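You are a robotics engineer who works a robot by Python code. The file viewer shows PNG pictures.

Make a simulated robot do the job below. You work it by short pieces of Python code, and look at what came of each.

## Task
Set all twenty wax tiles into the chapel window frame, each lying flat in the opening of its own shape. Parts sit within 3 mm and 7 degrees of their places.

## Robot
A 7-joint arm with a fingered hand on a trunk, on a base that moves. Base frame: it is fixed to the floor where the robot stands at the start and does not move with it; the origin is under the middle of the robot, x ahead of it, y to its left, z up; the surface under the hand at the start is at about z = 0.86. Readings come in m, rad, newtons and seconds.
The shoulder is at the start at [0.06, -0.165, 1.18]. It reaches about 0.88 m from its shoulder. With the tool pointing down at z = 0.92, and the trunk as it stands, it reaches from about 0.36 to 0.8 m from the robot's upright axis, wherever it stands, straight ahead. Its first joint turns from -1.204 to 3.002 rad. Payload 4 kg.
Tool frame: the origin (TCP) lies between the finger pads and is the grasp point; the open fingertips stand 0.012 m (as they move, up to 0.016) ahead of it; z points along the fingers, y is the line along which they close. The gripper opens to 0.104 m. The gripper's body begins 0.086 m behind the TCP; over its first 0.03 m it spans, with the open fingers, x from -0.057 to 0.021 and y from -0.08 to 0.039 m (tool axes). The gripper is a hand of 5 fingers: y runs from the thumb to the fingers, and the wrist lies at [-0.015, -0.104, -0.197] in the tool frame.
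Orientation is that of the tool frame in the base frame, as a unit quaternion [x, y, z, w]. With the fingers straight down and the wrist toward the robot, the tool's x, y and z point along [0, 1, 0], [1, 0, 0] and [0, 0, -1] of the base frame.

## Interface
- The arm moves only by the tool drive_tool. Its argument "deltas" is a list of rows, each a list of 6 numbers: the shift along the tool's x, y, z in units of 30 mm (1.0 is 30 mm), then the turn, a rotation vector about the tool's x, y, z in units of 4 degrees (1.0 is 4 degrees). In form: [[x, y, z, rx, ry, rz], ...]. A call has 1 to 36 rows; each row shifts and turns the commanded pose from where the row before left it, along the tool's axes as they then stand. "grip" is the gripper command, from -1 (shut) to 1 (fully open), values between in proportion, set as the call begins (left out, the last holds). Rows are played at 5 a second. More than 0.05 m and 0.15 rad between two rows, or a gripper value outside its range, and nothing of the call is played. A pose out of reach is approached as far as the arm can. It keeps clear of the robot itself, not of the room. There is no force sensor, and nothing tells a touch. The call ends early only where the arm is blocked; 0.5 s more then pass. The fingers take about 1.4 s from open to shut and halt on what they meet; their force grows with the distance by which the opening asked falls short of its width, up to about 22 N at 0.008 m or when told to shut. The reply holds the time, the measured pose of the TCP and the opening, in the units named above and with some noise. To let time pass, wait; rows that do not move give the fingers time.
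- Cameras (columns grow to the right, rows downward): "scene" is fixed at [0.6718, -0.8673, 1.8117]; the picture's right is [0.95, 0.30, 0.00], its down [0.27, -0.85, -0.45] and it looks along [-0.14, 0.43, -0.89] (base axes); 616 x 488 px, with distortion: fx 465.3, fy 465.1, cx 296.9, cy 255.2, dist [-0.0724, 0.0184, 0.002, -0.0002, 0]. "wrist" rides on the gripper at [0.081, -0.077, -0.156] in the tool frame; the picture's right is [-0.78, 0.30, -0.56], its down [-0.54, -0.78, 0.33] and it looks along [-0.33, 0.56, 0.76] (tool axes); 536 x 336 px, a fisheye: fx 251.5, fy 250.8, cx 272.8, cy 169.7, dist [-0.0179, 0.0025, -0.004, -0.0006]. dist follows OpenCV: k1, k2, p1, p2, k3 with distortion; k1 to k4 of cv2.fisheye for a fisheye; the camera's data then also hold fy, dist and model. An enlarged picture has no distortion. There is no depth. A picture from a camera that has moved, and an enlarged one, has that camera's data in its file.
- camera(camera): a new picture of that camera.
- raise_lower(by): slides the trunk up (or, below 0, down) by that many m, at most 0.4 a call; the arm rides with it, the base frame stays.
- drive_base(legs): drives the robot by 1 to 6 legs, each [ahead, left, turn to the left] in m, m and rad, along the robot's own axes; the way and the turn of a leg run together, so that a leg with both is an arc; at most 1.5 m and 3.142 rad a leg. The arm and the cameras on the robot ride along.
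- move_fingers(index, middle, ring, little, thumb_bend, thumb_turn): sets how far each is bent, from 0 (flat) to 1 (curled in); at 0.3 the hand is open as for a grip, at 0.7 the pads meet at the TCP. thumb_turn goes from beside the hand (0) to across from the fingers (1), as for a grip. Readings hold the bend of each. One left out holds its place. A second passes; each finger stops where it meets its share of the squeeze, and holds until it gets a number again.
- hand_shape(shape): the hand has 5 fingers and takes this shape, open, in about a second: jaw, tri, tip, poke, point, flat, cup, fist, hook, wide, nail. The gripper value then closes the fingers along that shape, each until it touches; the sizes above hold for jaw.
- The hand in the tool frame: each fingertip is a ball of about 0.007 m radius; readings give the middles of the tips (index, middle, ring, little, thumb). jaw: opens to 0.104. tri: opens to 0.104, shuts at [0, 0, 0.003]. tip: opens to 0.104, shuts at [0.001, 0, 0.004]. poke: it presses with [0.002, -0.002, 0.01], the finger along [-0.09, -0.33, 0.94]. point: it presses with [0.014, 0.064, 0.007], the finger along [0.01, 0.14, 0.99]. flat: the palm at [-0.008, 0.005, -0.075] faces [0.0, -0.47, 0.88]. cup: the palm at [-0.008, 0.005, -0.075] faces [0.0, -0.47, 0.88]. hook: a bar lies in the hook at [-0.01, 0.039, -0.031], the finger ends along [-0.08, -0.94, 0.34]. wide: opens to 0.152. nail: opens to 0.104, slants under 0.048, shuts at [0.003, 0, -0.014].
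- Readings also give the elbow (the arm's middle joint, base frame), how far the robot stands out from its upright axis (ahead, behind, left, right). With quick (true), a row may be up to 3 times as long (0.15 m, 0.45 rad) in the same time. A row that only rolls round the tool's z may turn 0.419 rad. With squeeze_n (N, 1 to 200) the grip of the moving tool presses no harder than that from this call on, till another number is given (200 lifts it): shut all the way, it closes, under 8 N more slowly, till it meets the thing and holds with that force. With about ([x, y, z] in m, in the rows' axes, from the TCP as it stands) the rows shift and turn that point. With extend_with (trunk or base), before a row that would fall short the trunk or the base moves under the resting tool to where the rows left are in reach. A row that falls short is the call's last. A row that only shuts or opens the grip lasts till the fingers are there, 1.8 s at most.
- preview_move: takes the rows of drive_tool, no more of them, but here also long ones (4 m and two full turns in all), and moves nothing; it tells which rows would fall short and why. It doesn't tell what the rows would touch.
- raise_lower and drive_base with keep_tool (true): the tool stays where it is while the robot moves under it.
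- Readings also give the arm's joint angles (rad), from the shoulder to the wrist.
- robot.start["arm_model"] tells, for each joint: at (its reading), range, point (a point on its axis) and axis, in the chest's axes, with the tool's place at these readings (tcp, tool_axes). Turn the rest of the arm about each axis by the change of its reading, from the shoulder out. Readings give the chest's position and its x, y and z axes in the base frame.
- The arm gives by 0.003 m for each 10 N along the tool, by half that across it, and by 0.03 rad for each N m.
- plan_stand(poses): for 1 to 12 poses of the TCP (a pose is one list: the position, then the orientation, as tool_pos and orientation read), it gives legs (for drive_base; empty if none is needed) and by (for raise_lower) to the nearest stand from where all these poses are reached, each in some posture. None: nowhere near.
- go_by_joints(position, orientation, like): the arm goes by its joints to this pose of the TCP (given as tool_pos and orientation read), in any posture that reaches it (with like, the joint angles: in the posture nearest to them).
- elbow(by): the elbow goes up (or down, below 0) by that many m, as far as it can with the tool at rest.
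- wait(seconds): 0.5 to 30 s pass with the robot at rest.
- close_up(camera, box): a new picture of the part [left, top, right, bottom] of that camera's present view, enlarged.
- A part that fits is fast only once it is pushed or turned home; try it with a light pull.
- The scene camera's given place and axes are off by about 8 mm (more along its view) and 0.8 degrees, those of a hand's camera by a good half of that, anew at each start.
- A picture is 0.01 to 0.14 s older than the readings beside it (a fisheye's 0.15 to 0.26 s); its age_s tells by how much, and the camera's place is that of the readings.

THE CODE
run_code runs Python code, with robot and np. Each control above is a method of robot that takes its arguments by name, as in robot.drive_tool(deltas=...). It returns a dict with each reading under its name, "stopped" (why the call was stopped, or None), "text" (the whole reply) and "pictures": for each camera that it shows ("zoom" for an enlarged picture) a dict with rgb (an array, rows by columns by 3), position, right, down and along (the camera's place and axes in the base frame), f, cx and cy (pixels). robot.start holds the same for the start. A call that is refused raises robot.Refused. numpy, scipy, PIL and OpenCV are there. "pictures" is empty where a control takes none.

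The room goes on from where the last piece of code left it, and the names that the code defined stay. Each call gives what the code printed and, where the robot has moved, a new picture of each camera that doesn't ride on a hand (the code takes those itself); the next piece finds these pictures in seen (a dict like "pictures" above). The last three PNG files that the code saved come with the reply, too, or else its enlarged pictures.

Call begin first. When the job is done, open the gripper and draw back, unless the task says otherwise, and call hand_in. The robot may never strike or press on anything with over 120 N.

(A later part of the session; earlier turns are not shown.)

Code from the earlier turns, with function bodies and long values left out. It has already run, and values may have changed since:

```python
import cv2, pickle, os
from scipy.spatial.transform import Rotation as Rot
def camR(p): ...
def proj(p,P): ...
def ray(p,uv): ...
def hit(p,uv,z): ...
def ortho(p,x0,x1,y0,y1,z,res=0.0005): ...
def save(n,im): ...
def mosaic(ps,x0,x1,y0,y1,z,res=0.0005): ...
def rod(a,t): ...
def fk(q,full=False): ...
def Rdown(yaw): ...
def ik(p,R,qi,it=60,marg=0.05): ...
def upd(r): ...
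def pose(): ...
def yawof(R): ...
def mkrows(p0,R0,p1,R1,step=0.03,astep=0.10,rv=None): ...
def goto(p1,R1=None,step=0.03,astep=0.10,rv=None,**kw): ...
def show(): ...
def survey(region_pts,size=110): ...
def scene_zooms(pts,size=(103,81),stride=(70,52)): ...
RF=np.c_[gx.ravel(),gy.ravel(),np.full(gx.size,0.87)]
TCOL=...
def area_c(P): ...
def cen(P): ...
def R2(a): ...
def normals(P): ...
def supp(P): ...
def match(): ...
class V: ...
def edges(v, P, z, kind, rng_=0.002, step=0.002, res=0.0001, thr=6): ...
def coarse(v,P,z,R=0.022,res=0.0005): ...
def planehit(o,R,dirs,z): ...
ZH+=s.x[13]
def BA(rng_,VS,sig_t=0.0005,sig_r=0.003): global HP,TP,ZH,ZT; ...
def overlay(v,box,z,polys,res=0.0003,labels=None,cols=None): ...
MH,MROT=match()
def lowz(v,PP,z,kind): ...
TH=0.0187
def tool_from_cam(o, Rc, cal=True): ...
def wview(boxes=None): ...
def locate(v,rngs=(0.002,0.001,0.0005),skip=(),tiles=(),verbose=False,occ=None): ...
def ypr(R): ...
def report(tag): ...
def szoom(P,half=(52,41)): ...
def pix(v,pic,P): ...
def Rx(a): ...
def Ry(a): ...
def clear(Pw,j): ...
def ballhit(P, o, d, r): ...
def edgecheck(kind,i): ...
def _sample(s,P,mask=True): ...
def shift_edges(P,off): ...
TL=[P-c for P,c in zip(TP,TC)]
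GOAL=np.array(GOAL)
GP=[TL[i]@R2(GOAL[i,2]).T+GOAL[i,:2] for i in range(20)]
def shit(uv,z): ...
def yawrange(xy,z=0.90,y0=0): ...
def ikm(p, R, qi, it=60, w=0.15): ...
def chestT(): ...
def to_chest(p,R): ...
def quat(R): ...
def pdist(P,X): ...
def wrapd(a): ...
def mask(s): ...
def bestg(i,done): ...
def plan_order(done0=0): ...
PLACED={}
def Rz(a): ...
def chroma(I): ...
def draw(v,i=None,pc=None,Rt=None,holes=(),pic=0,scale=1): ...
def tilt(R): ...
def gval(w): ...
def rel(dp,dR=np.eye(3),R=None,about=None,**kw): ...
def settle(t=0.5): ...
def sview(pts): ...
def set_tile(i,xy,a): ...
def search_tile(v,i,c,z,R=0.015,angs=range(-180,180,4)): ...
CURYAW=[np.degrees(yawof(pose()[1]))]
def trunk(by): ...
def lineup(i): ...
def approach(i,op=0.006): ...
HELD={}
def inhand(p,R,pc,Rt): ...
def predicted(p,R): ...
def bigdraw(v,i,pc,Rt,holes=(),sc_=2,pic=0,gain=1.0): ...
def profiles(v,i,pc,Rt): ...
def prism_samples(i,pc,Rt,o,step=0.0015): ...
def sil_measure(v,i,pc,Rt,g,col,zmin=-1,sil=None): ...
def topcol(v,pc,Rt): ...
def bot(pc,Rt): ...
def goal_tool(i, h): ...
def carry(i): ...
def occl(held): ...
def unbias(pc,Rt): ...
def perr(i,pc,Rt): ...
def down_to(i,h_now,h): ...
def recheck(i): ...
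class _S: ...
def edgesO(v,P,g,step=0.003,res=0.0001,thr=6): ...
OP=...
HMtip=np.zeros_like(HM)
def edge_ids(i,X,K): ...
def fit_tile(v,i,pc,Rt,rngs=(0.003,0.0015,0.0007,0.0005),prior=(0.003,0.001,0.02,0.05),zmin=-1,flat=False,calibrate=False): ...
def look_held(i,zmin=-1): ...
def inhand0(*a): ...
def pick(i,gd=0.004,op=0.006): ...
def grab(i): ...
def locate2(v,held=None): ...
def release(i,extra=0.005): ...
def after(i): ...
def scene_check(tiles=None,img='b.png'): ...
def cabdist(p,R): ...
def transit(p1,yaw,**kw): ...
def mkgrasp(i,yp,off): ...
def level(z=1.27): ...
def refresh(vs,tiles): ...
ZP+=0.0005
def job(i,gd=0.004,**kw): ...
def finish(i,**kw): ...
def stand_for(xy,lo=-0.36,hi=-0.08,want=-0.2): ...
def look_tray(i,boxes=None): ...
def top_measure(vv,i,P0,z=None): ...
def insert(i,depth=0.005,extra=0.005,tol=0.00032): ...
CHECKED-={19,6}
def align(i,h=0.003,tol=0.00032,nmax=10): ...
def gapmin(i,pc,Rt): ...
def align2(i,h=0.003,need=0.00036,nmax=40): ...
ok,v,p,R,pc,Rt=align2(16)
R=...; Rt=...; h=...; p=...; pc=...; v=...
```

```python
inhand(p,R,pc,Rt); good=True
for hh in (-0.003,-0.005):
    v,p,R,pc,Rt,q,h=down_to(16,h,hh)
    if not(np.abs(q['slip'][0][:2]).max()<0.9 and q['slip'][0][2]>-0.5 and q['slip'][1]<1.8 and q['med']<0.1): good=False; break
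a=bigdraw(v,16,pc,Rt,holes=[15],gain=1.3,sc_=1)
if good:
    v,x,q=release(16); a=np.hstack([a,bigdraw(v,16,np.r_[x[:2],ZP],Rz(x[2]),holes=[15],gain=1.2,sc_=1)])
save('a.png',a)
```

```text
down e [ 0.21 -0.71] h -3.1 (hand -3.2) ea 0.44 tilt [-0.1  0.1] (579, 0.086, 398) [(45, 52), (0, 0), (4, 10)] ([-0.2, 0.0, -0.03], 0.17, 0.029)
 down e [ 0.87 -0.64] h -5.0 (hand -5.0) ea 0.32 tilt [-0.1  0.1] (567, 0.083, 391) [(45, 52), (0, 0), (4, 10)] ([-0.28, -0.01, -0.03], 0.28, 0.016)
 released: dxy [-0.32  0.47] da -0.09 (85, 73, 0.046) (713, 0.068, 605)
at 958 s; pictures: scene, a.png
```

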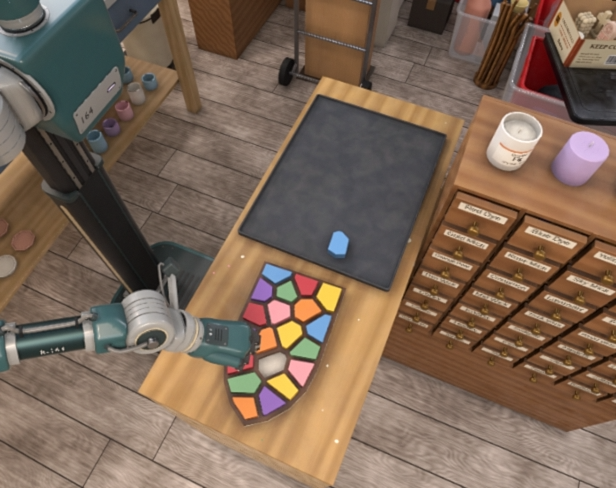

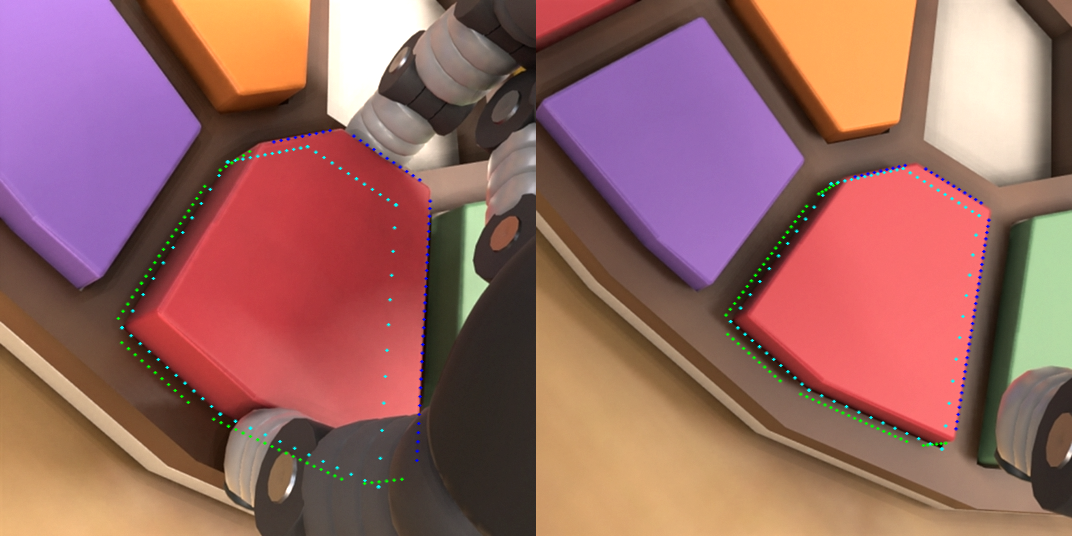

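```python
i=17; level(); pick(17,gd=0.003)
p,R=pose(); transit([p[0],p[1],0.98],CURYAW[0]); transit([0.60,-0.25,0.98],CURYAW[0]); settle()
vs=V(scene_zooms(RF),'scene'); refresh(vs,list(PLACED))
carry(17); ok,v,p,R,pc,Rt=align(17,h=0.0028,nmax=4)
if not ok: ok,v,p,R,pc,Rt=align2(17,h=0.0028,need=0.0004)
print(ok)
if ok:
    h=perr(i,pc,Rt)[1]; v,p,R,pc,Rt,q,h=down_to(i,h,-0.0014)
save('b.png',bigdraw(v,i,pc,Rt,holes=[MH[i]],gain=1.3))
```

```text
approach err [-0.22  1.97 -6.32] [ 0.01 -0.12 -0.07] None [(58, 59), (23, 35), (0, 6)] w 0.052
 approach err [-0.2  -0.4   0.51] [-0.07 -0.13 -0.08] None [(56, 59), (21, 35), (0, 6)] w 0.052
 at grasp: tcp z-ZT 0.8 {'n': [(43, 59), (20, 35), (0, 6)], 'med': 0.046} inhand [-0.2  0.9  0.8]
 closed w 0.0342 (plan 0.0393) dz 0.68 [ 0.35 -0.04  0.09] {'n': [(37, 59), (21, 35), (0, 6)], 'med': 0.011} inhand [-0.7  1.   0.8]
 lifted [ 0.41 -0.18  0.15] {'n': [(38, 59), (21, 35), (0, 6)], 'med': 0.012} inhand [-0.7  0.9  0.8]
  scene T12 [-0.55  0.38] 0.3 (42, 42, 0.013)  
  scene T18 [-0.4  -0.11] 0.7 (83, 83, 0.059)  
  scene T5 [-0.19  0.12] 0.2 (101, 101, 0.021) stereo dz 0.24 tilt [0.2 0.8] 
  scene T14 [0.28 0.48] -0.2 (97, 97, 0.031) stereo dz 0.08 tilt [1.2 2.6] 
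  scene T10 [-0.01  0.36] 0.7 (54, 54, 0.025) stereo dz -0.09 tilt [0.3 0.4] 
  scene T9 [0.2  0.16] -0.9 (105, 105, 0.033) stereo dz -0.06 tilt [ 0.4 -0.9] 
  scene T19 [-0.58 -0.63] 0.2 (93, 93, 0.021) stereo dz 0.62 tilt [-0.4  1. ] 
  scene T6 [-0.36  0.44] -0.3 (93, 85, 0.08) stereo dz 0.82 tilt [ 0.7 -0.9] 
  scene T15 [-0.02 -0.12] 0.0 (85, 85, 0.024) stereo dz 0.07 tilt [-0.7  0. ] 
  scene T8 [-0.47  0.29] 0.5 (102, 100, 0.026) stereo dz -0.04 tilt [0.  0.2] 
  scene T4 [-0.44 -0.51] 0.2 (75, 75, 0.036) stereo dz -0.87 tilt [ 1.4 -1.1] 
  scene T1 [ 0.28 -0.56] 0.7 (66, 64, 0.025) stereo dz -0.40 tilt [-0.4  0.2] 
  scene T11 [0.66 0.56] -0.0 (78, 78, 0.018) stereo dz 0.67 tilt [-1.5  0.7] 
  scene T2 [-0.46  0.03] -0.5 (95, 93, 0.073) stereo dz 0.01 tilt [-0.3 -0.7] 
  scene T3 [0.31 0.31] -0.1 (83, 83, 0.03) stereo dz 0.15 tilt [-0.2 -0.3] 
  scene T13 [ 0.05 -0.18] -1.3 (93, 91, 0.045) stereo dz 0.36 tilt [0.3 1.9] 
  scene T7 [0.25 0.17] -0.0 (71, 67, 0.058) stereo dz -0.05 tilt [ 0.8 -0.8] 
  scene T0 [0.03 0.46] 0.2 (100, 99, 0.028) stereo dz 0.10 tilt [-0.8  0.5] 
  scene T16 [-0.2   0.55] -0.1 (105, 101, 0.034) stereo dz -0.12 tilt [-0.  -0.3] 
 align e [-0.12 -2.06] h 21.3 ea -0.25 tilt [ 0.  -0.2] worst 2.17 (515, 0.065, 397) [(39, 59), (21, 35), (0, 6)] ([-0.05, 0.13, 0.08], 0.19, 0.023)
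 align e [-0.2  -0.81] h 4.0 ea -0.33 tilt [-0.1 -0.3] worst 0.98 (493, 0.064, 388) [(38, 59), (21, 35), (0, 6)] ([-0.03, 0.12, 0.04], 0.31, 0.018)
 align e [-0.54 -0.14] h 2.5 ea -0.25 tilt [-0.1 -0.2] worst 0.69 (491, 0.065, 373) [(38, 59), (21, 35), (0, 6)] ([-0.03, 0.11, 0.04], 0.26, 0.02)
 align e [-0.25  0.19] h 2.6 ea -0.30 tilt [-0.2 -0.3] worst 0.47 (498, 0.065, 389) [(39, 59), (21, 35), (0, 6)] ([-0.04, 0.15, 0.11], 0.35, 0.023)
 e [-0.27  0.2 ] h 2.6 ea -0.35 gap 0.22 flip 0.29 | hand [-0.12  0.09] -0.06 [ 0.  -0.1]
 e [-0.26  0.24] h 2.6 ea -0.34 gap 0.20 flip 0.28 | hand [-0.11  0.12] -0.06 [ 0.  -0.1]
 e [-0.13 -0.3 ] h 4.2 ea -0.29 gap 0.32 flip 0.25 | hand [-0.04 -0.35] -0.04 [ 0.  -0.1]
 e [0.21 0.16] h 3.1 ea -0.33 gap 0.39 flip 0.28 | hand [0.31 0.07] -0.06 [ 0.  -0.1]
 e [-0.46  0.42] h 2.2 ea -0.27 gap -0.03 flip 0.21 | hand [-0.31  0.28] -0.06 [ 0.  -0.1]
 e [ 0.22 -0.21] h 2.4 ea -0.34 gap 0.26 flip 0.27 | hand [ 0.36 -0.36] -0.06 [ 0.  -0.1]
 e [-0.3  -0.07] h 3.7 ea -0.30 gap 0.37 flip 0.25 | hand [-0.21 -0.12] -0.05 [ 0.  -0.1]
 e [0.03 0.37] h 2.8 ea -0.26 gap 0.34 flip 0.19 | hand [0.12 0.32] -0.06 [ 0.  -0.1]
 e [-0.77 -0.57] h 1.8 ea 1.31 gap -0.51 flip -1.36 | hand [-0.11 -0.42] -0.05 [ 0.  -0.1]
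 e [0.07 0.17] h 2.1 ea -0.31 gap 0.48 flip 0.24 | hand [ 0.21 -0.07] -0.07 [ 0.  -0.1]
True
 down e [-0.36  0.48] h -0.7 (hand -0.8) ea -0.28 tilt [ 0.1 -0.1] (486, 0.069, 386) [(38, 59), (0, 0), (0, 6)] ([-0.04, 0.0, -0.07], 0.24, 0.023)
at 996 s; pictures: scene, a.png, b.png
```

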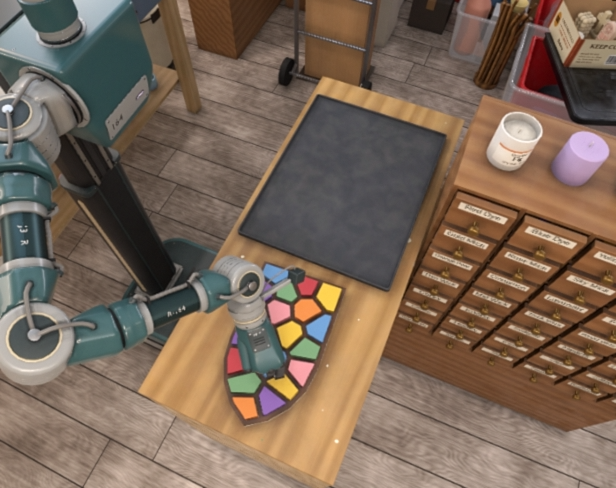

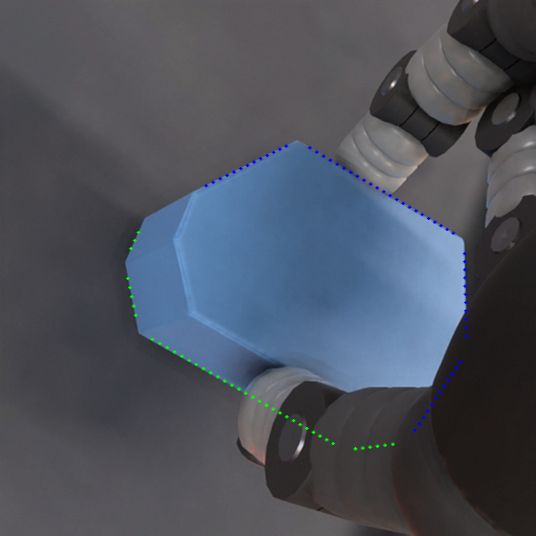

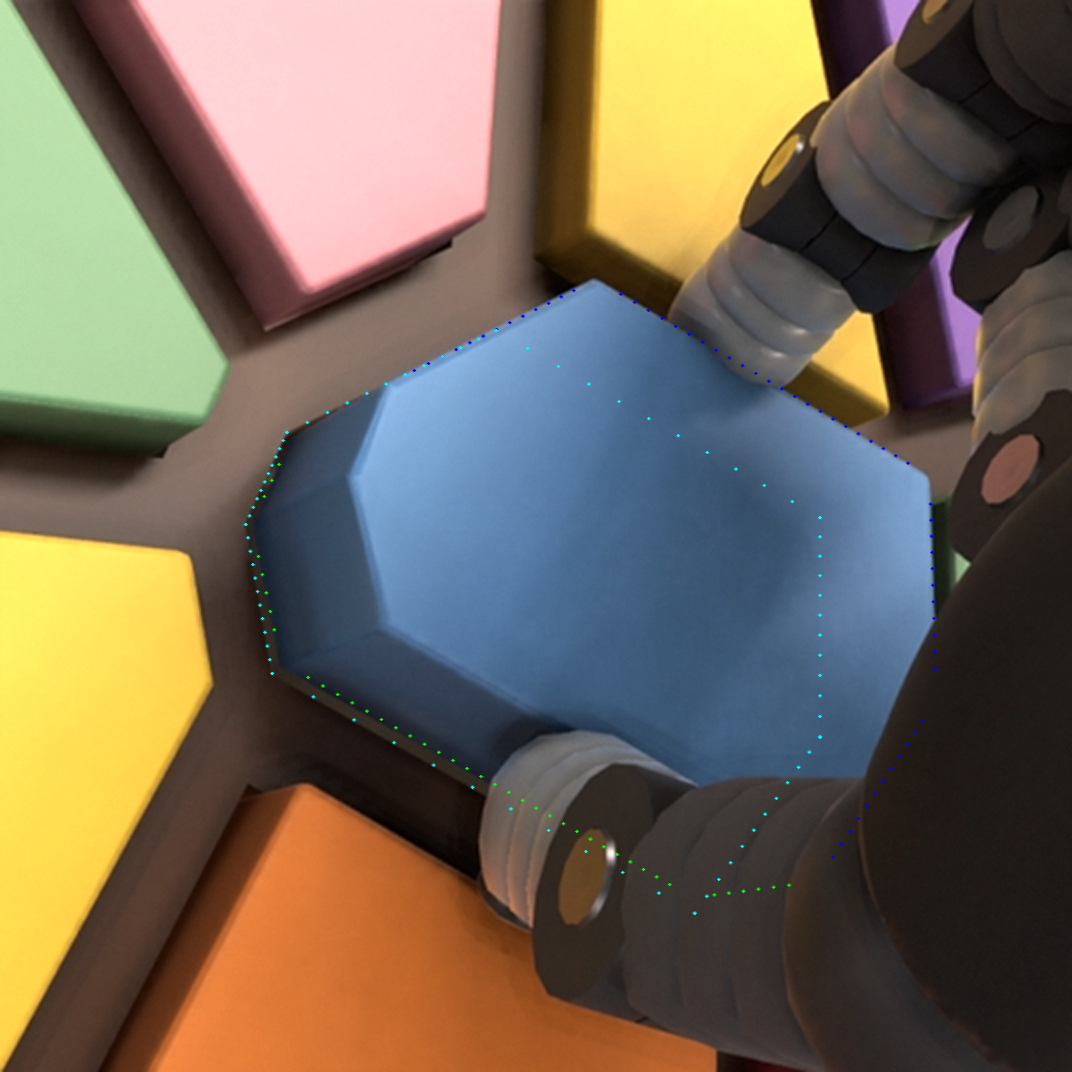

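```python
v,p,R,pc,Rt,q,h=down_to(17,h,-0.0018); a=bigdraw(v,17,pc,Rt,holes=[13],gain=1.3,sc_=1)
if np.abs(q['slip'][0][:2]).max()<0.8 and q['slip'][0][2]>-0.4 and q['slip'][1]<1.6 and q['med']<0.08:
    v,x,q=release(17,0.003); a=np.hstack([a,bigdraw(v,17,np.r_[x[:2],ZP],Rz(x[2]),holes=[13],gain=1.2,sc_=1)])
save('a.png',a)
```

```text
down e [-0.1   0.89] h -1.2 (hand -1.3) ea -0.01 tilt [ 0.1 -0.1] (483, 0.081, 368) [(31, 59), (0, 0), (0, 6)] ([-0.19, 0.16, -0.11], 0.35, 0.05)
 released: dxy [ 0.29 -0.03] da -0.64 (79, 67, 0.099) (586, 0.07, 442)
at 1003 s; pictures: scene, a.png
```

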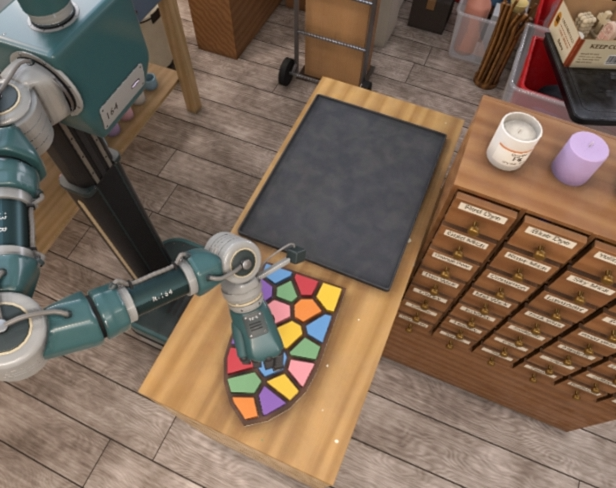

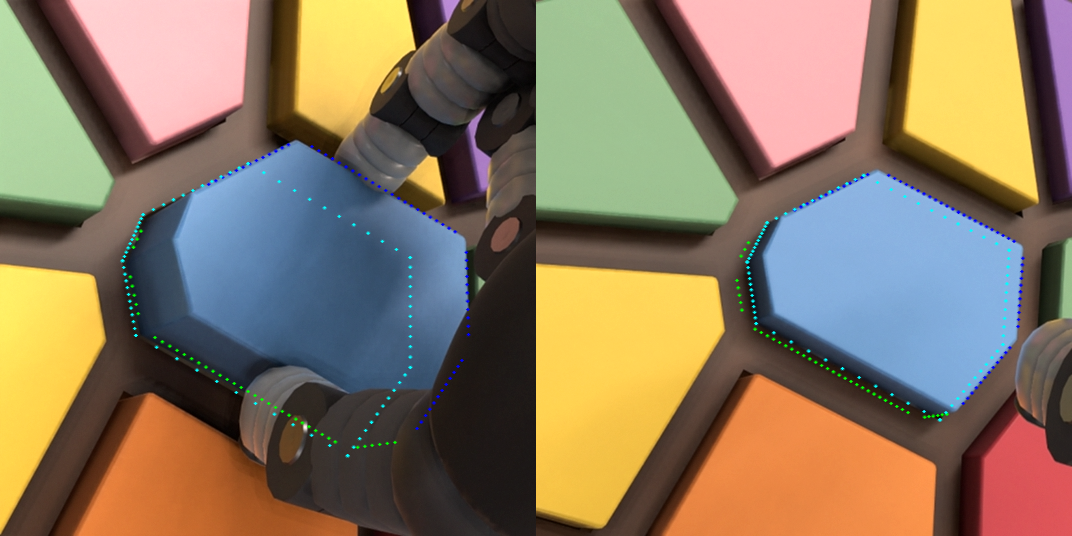

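```python
level(); FV=[]
ALLB=[[x,y,x+110,y+110] for x in (50,135,220) for y in (20,90,160,226)]
for pp,yaw in [([0.58,-0.70,0.98],-40),([0.60,-0.68,0.98],10),([0.61,-0.55,0.98],10),([0.60,-0.62,0.98],80),([0.60,-0.52,0.98],70),([0.53,-0.58,0.98],-60)]:
    transit(pp,yaw); settle(); v=wview(ALLB); v.hm=HMtip; locate2(v); FV.append(v); print(v.q,(v.d[:3]*1e3).round(1))
transit([0.56,-0.30,1.02],0); settle()
vs=V(scene_zooms(RF),'scene')
for k in range(20):
    x,q=top_measure([vs],k,None); c=np.r_[GOAL[k,:2],ZP]
    vv=[vs]+[v for v in FV if v.dirs(c)[2]>0.7 and not np.isnan(v.sample(c[None])).any()]
    y,q=top_measure(vv,k,x)
    print('T%2d %-6s dxy %s mm  turn %5.1f  dz %5.2f  tilt %.1f'%(k,TCOL[k],((y[:2]-GOAL[k,:2])*1e3).round(2),np.degrees(y[2]-GOAL[k,2]),(y[3]-ZP)*1e3,np.degrees(np.linalg.norm(y[4:]))),len(vv),q)
save('a.png',overlay(vs,(0.44,0.67,-0.80,-0.43),ZH,[OP],0.00035))
save('b.png',cv2.resize(robot.camera(camera='wrist')['pictures']['wrist']['rgb'],None,fx=1.5,fy=1.5))
```

```text
(589, 0.088, 422) [-0.2 -1.1 -0.5]
(778, 0.052, 625) [ 0.7  0.9 -0.3]
(622, 0.063, 516) [ 0.3 -0.5  0.5]
(1011, 0.071, 816) [-0.6  0.8 -0.3]
(705, 0.058, 584) [0.6 0.6 0.3]
(708, 0.081, 544) [-1.3 -0.1 -1.1]
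T 0 pink   dxy [0.   0.48] mm  turn   0.2  dz  0.01  tilt 0.4 7 (519, 493, 0.043)
T 1 blue   dxy [ 0.31 -0.55] mm  turn   0.8  dz  0.04  tilt 0.7 6 (483, 441, 0.061)
T 2 red    dxy [-0.46  0.11] mm  turn  -0.5  dz -0.05  tilt 0.2 5 (461, 455, 0.045)
T 3 orange dxy [0.31 0.31] mm  turn  -0.1  dz  0.04  tilt 0.2 6 (537, 504, 0.049)
T 4 yellow dxy [-0.36 -0.52] mm  turn   0.0  dz -0.03  tilt 0.4 7 (623, 605, 0.052)
T 5 yellow dxy [ 0.3  -0.69] mm  turn   0.1  dz  0.16  tilt 0.3 6 (508, 484, 0.053)
T 6 purple dxy [-0.41  0.47] mm  turn  -0.2  dz  0.03  tilt 1.9 4 (372, 363, 0.047)
T 7 red    dxy [0.18 0.18] mm  turn  -0.3  dz  0.02  tilt 1.1 5 (425, 397, 0.062)
T 8 blue   dxy [-0.48  0.37] mm  turn   0.4  dz -0.14  tilt 0.3 4 (408, 406, 0.032)
T 9 green  dxy [0.17 0.06] mm  turn  -1.0  dz  0.12  tilt 0.7 4 (362, 334, 0.056)
T10 pink   dxy [-0.07  0.31] mm  turn   0.9  dz  0.03  tilt 0.2 6 (485, 473, 0.067)
T11 yellow dxy [0.69 0.61] mm  turn   0.1  dz -0.10  tilt 0.2 6 (615, 610, 0.032)
T12 orange dxy [-0.59  0.25] mm  turn   0.1  dz  0.35  tilt 1.8 2 (127, 122, 0.048)
T13 orange dxy [-0.25  0.5 ] mm  turn  -0.1  dz  0.00  tilt 0.9 6 (503, 476, 0.055)
T14 purple dxy [0.28 0.4 ] mm  turn  -0.1  dz  0.55  tilt 1.7 5 (284, 219, 0.105)
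T15 green  dxy [-0.03 -0.14] mm  turn   0.1  dz  0.03  tilt 0.3 5 (425, 424, 0.046)
T16 red    dxy [-0.25  0.42] mm  turn  -0.3  dz  0.25  tilt 0.8 4 (368, 330, 0.057)
T17 blue   dxy [0.46 0.07] mm  turn  -0.3  dz  0.36  tilt 1.1 6 (488, 455, 0.081)
T18 green  dxy [-0.41 -0.12] mm  turn   0.6  dz -0.07  tilt 0.5 6 (558, 533, 0.086)
T19 purple dxy [-0.5  -0.72] mm  turn   0.1  dz  0.23  tilt 0.5 2 (185, 183, 0.026)
at 1024 s; pictures: scene, a.png, b.png
```

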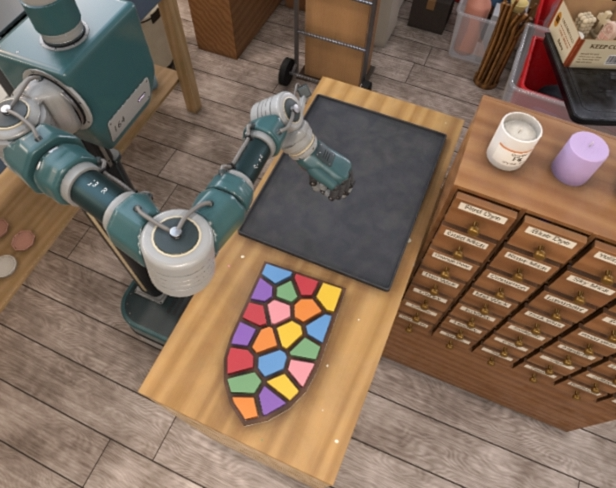

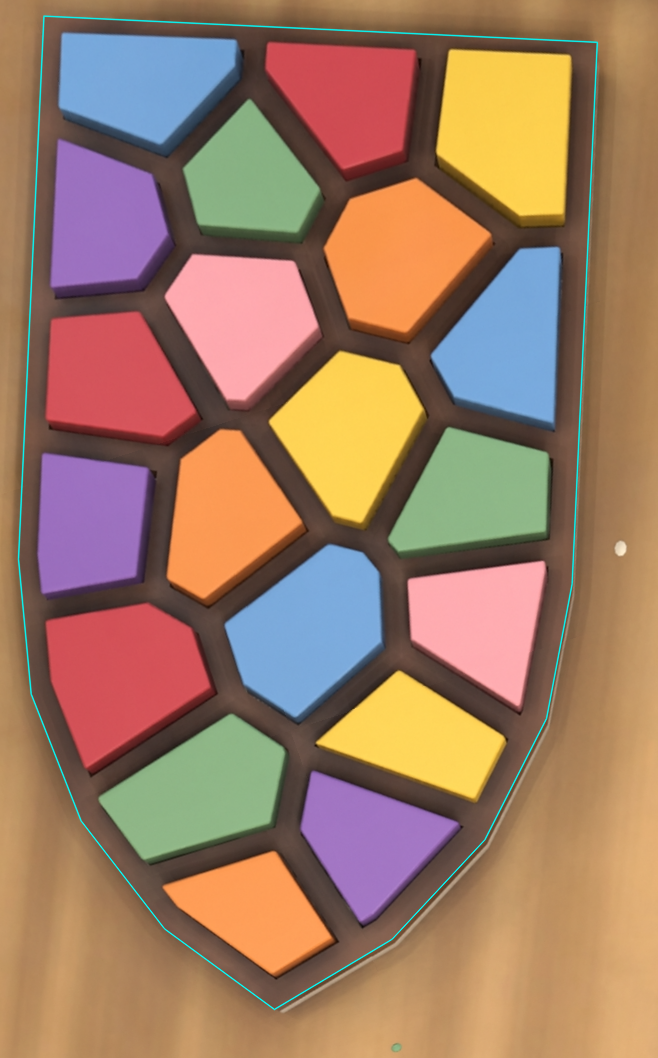

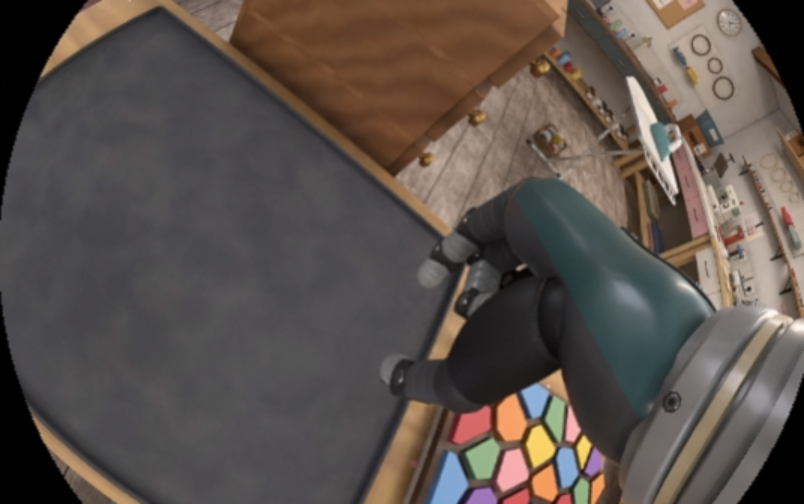

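```python
transit([0.52,-0.33,1.10],0); upd(robot.hand_shape(shape='jaw')); upd(robot.drive_tool(deltas=[[0]*6],grip=1))
upd(robot.raise_lower(by=0.08)); upd(robot.drive_base(legs=[[-0.12,0,0]])); settle(1.5); show()
save('a.png',robot.close_up(camera='scene',box=[200,250,370,435])['pictures']['zoom']['rgb'])
```

```text
t 1031.6 p [ 0.4013 -0.3187  1.181 ] yaw -0.1 tilt [ 0.24 -0.08] w 0.0968 q [1.616, 0.398, -1.555, 2.11, 0.972, -1.606, 1.599] base [-0.0687, -0.3364, -0.101] chest z 1.36
at 1032 s; pictures: scene, a.png
```

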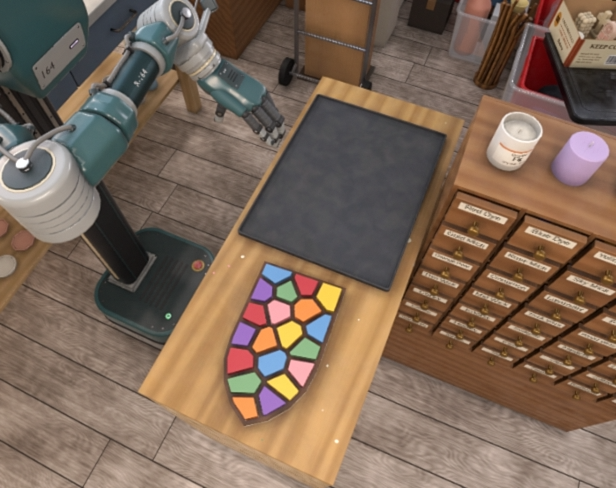

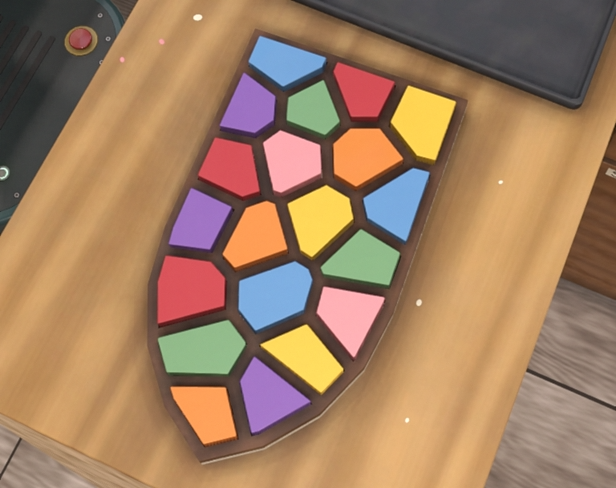

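Request:
hand_in()

```text
Handed in.
```

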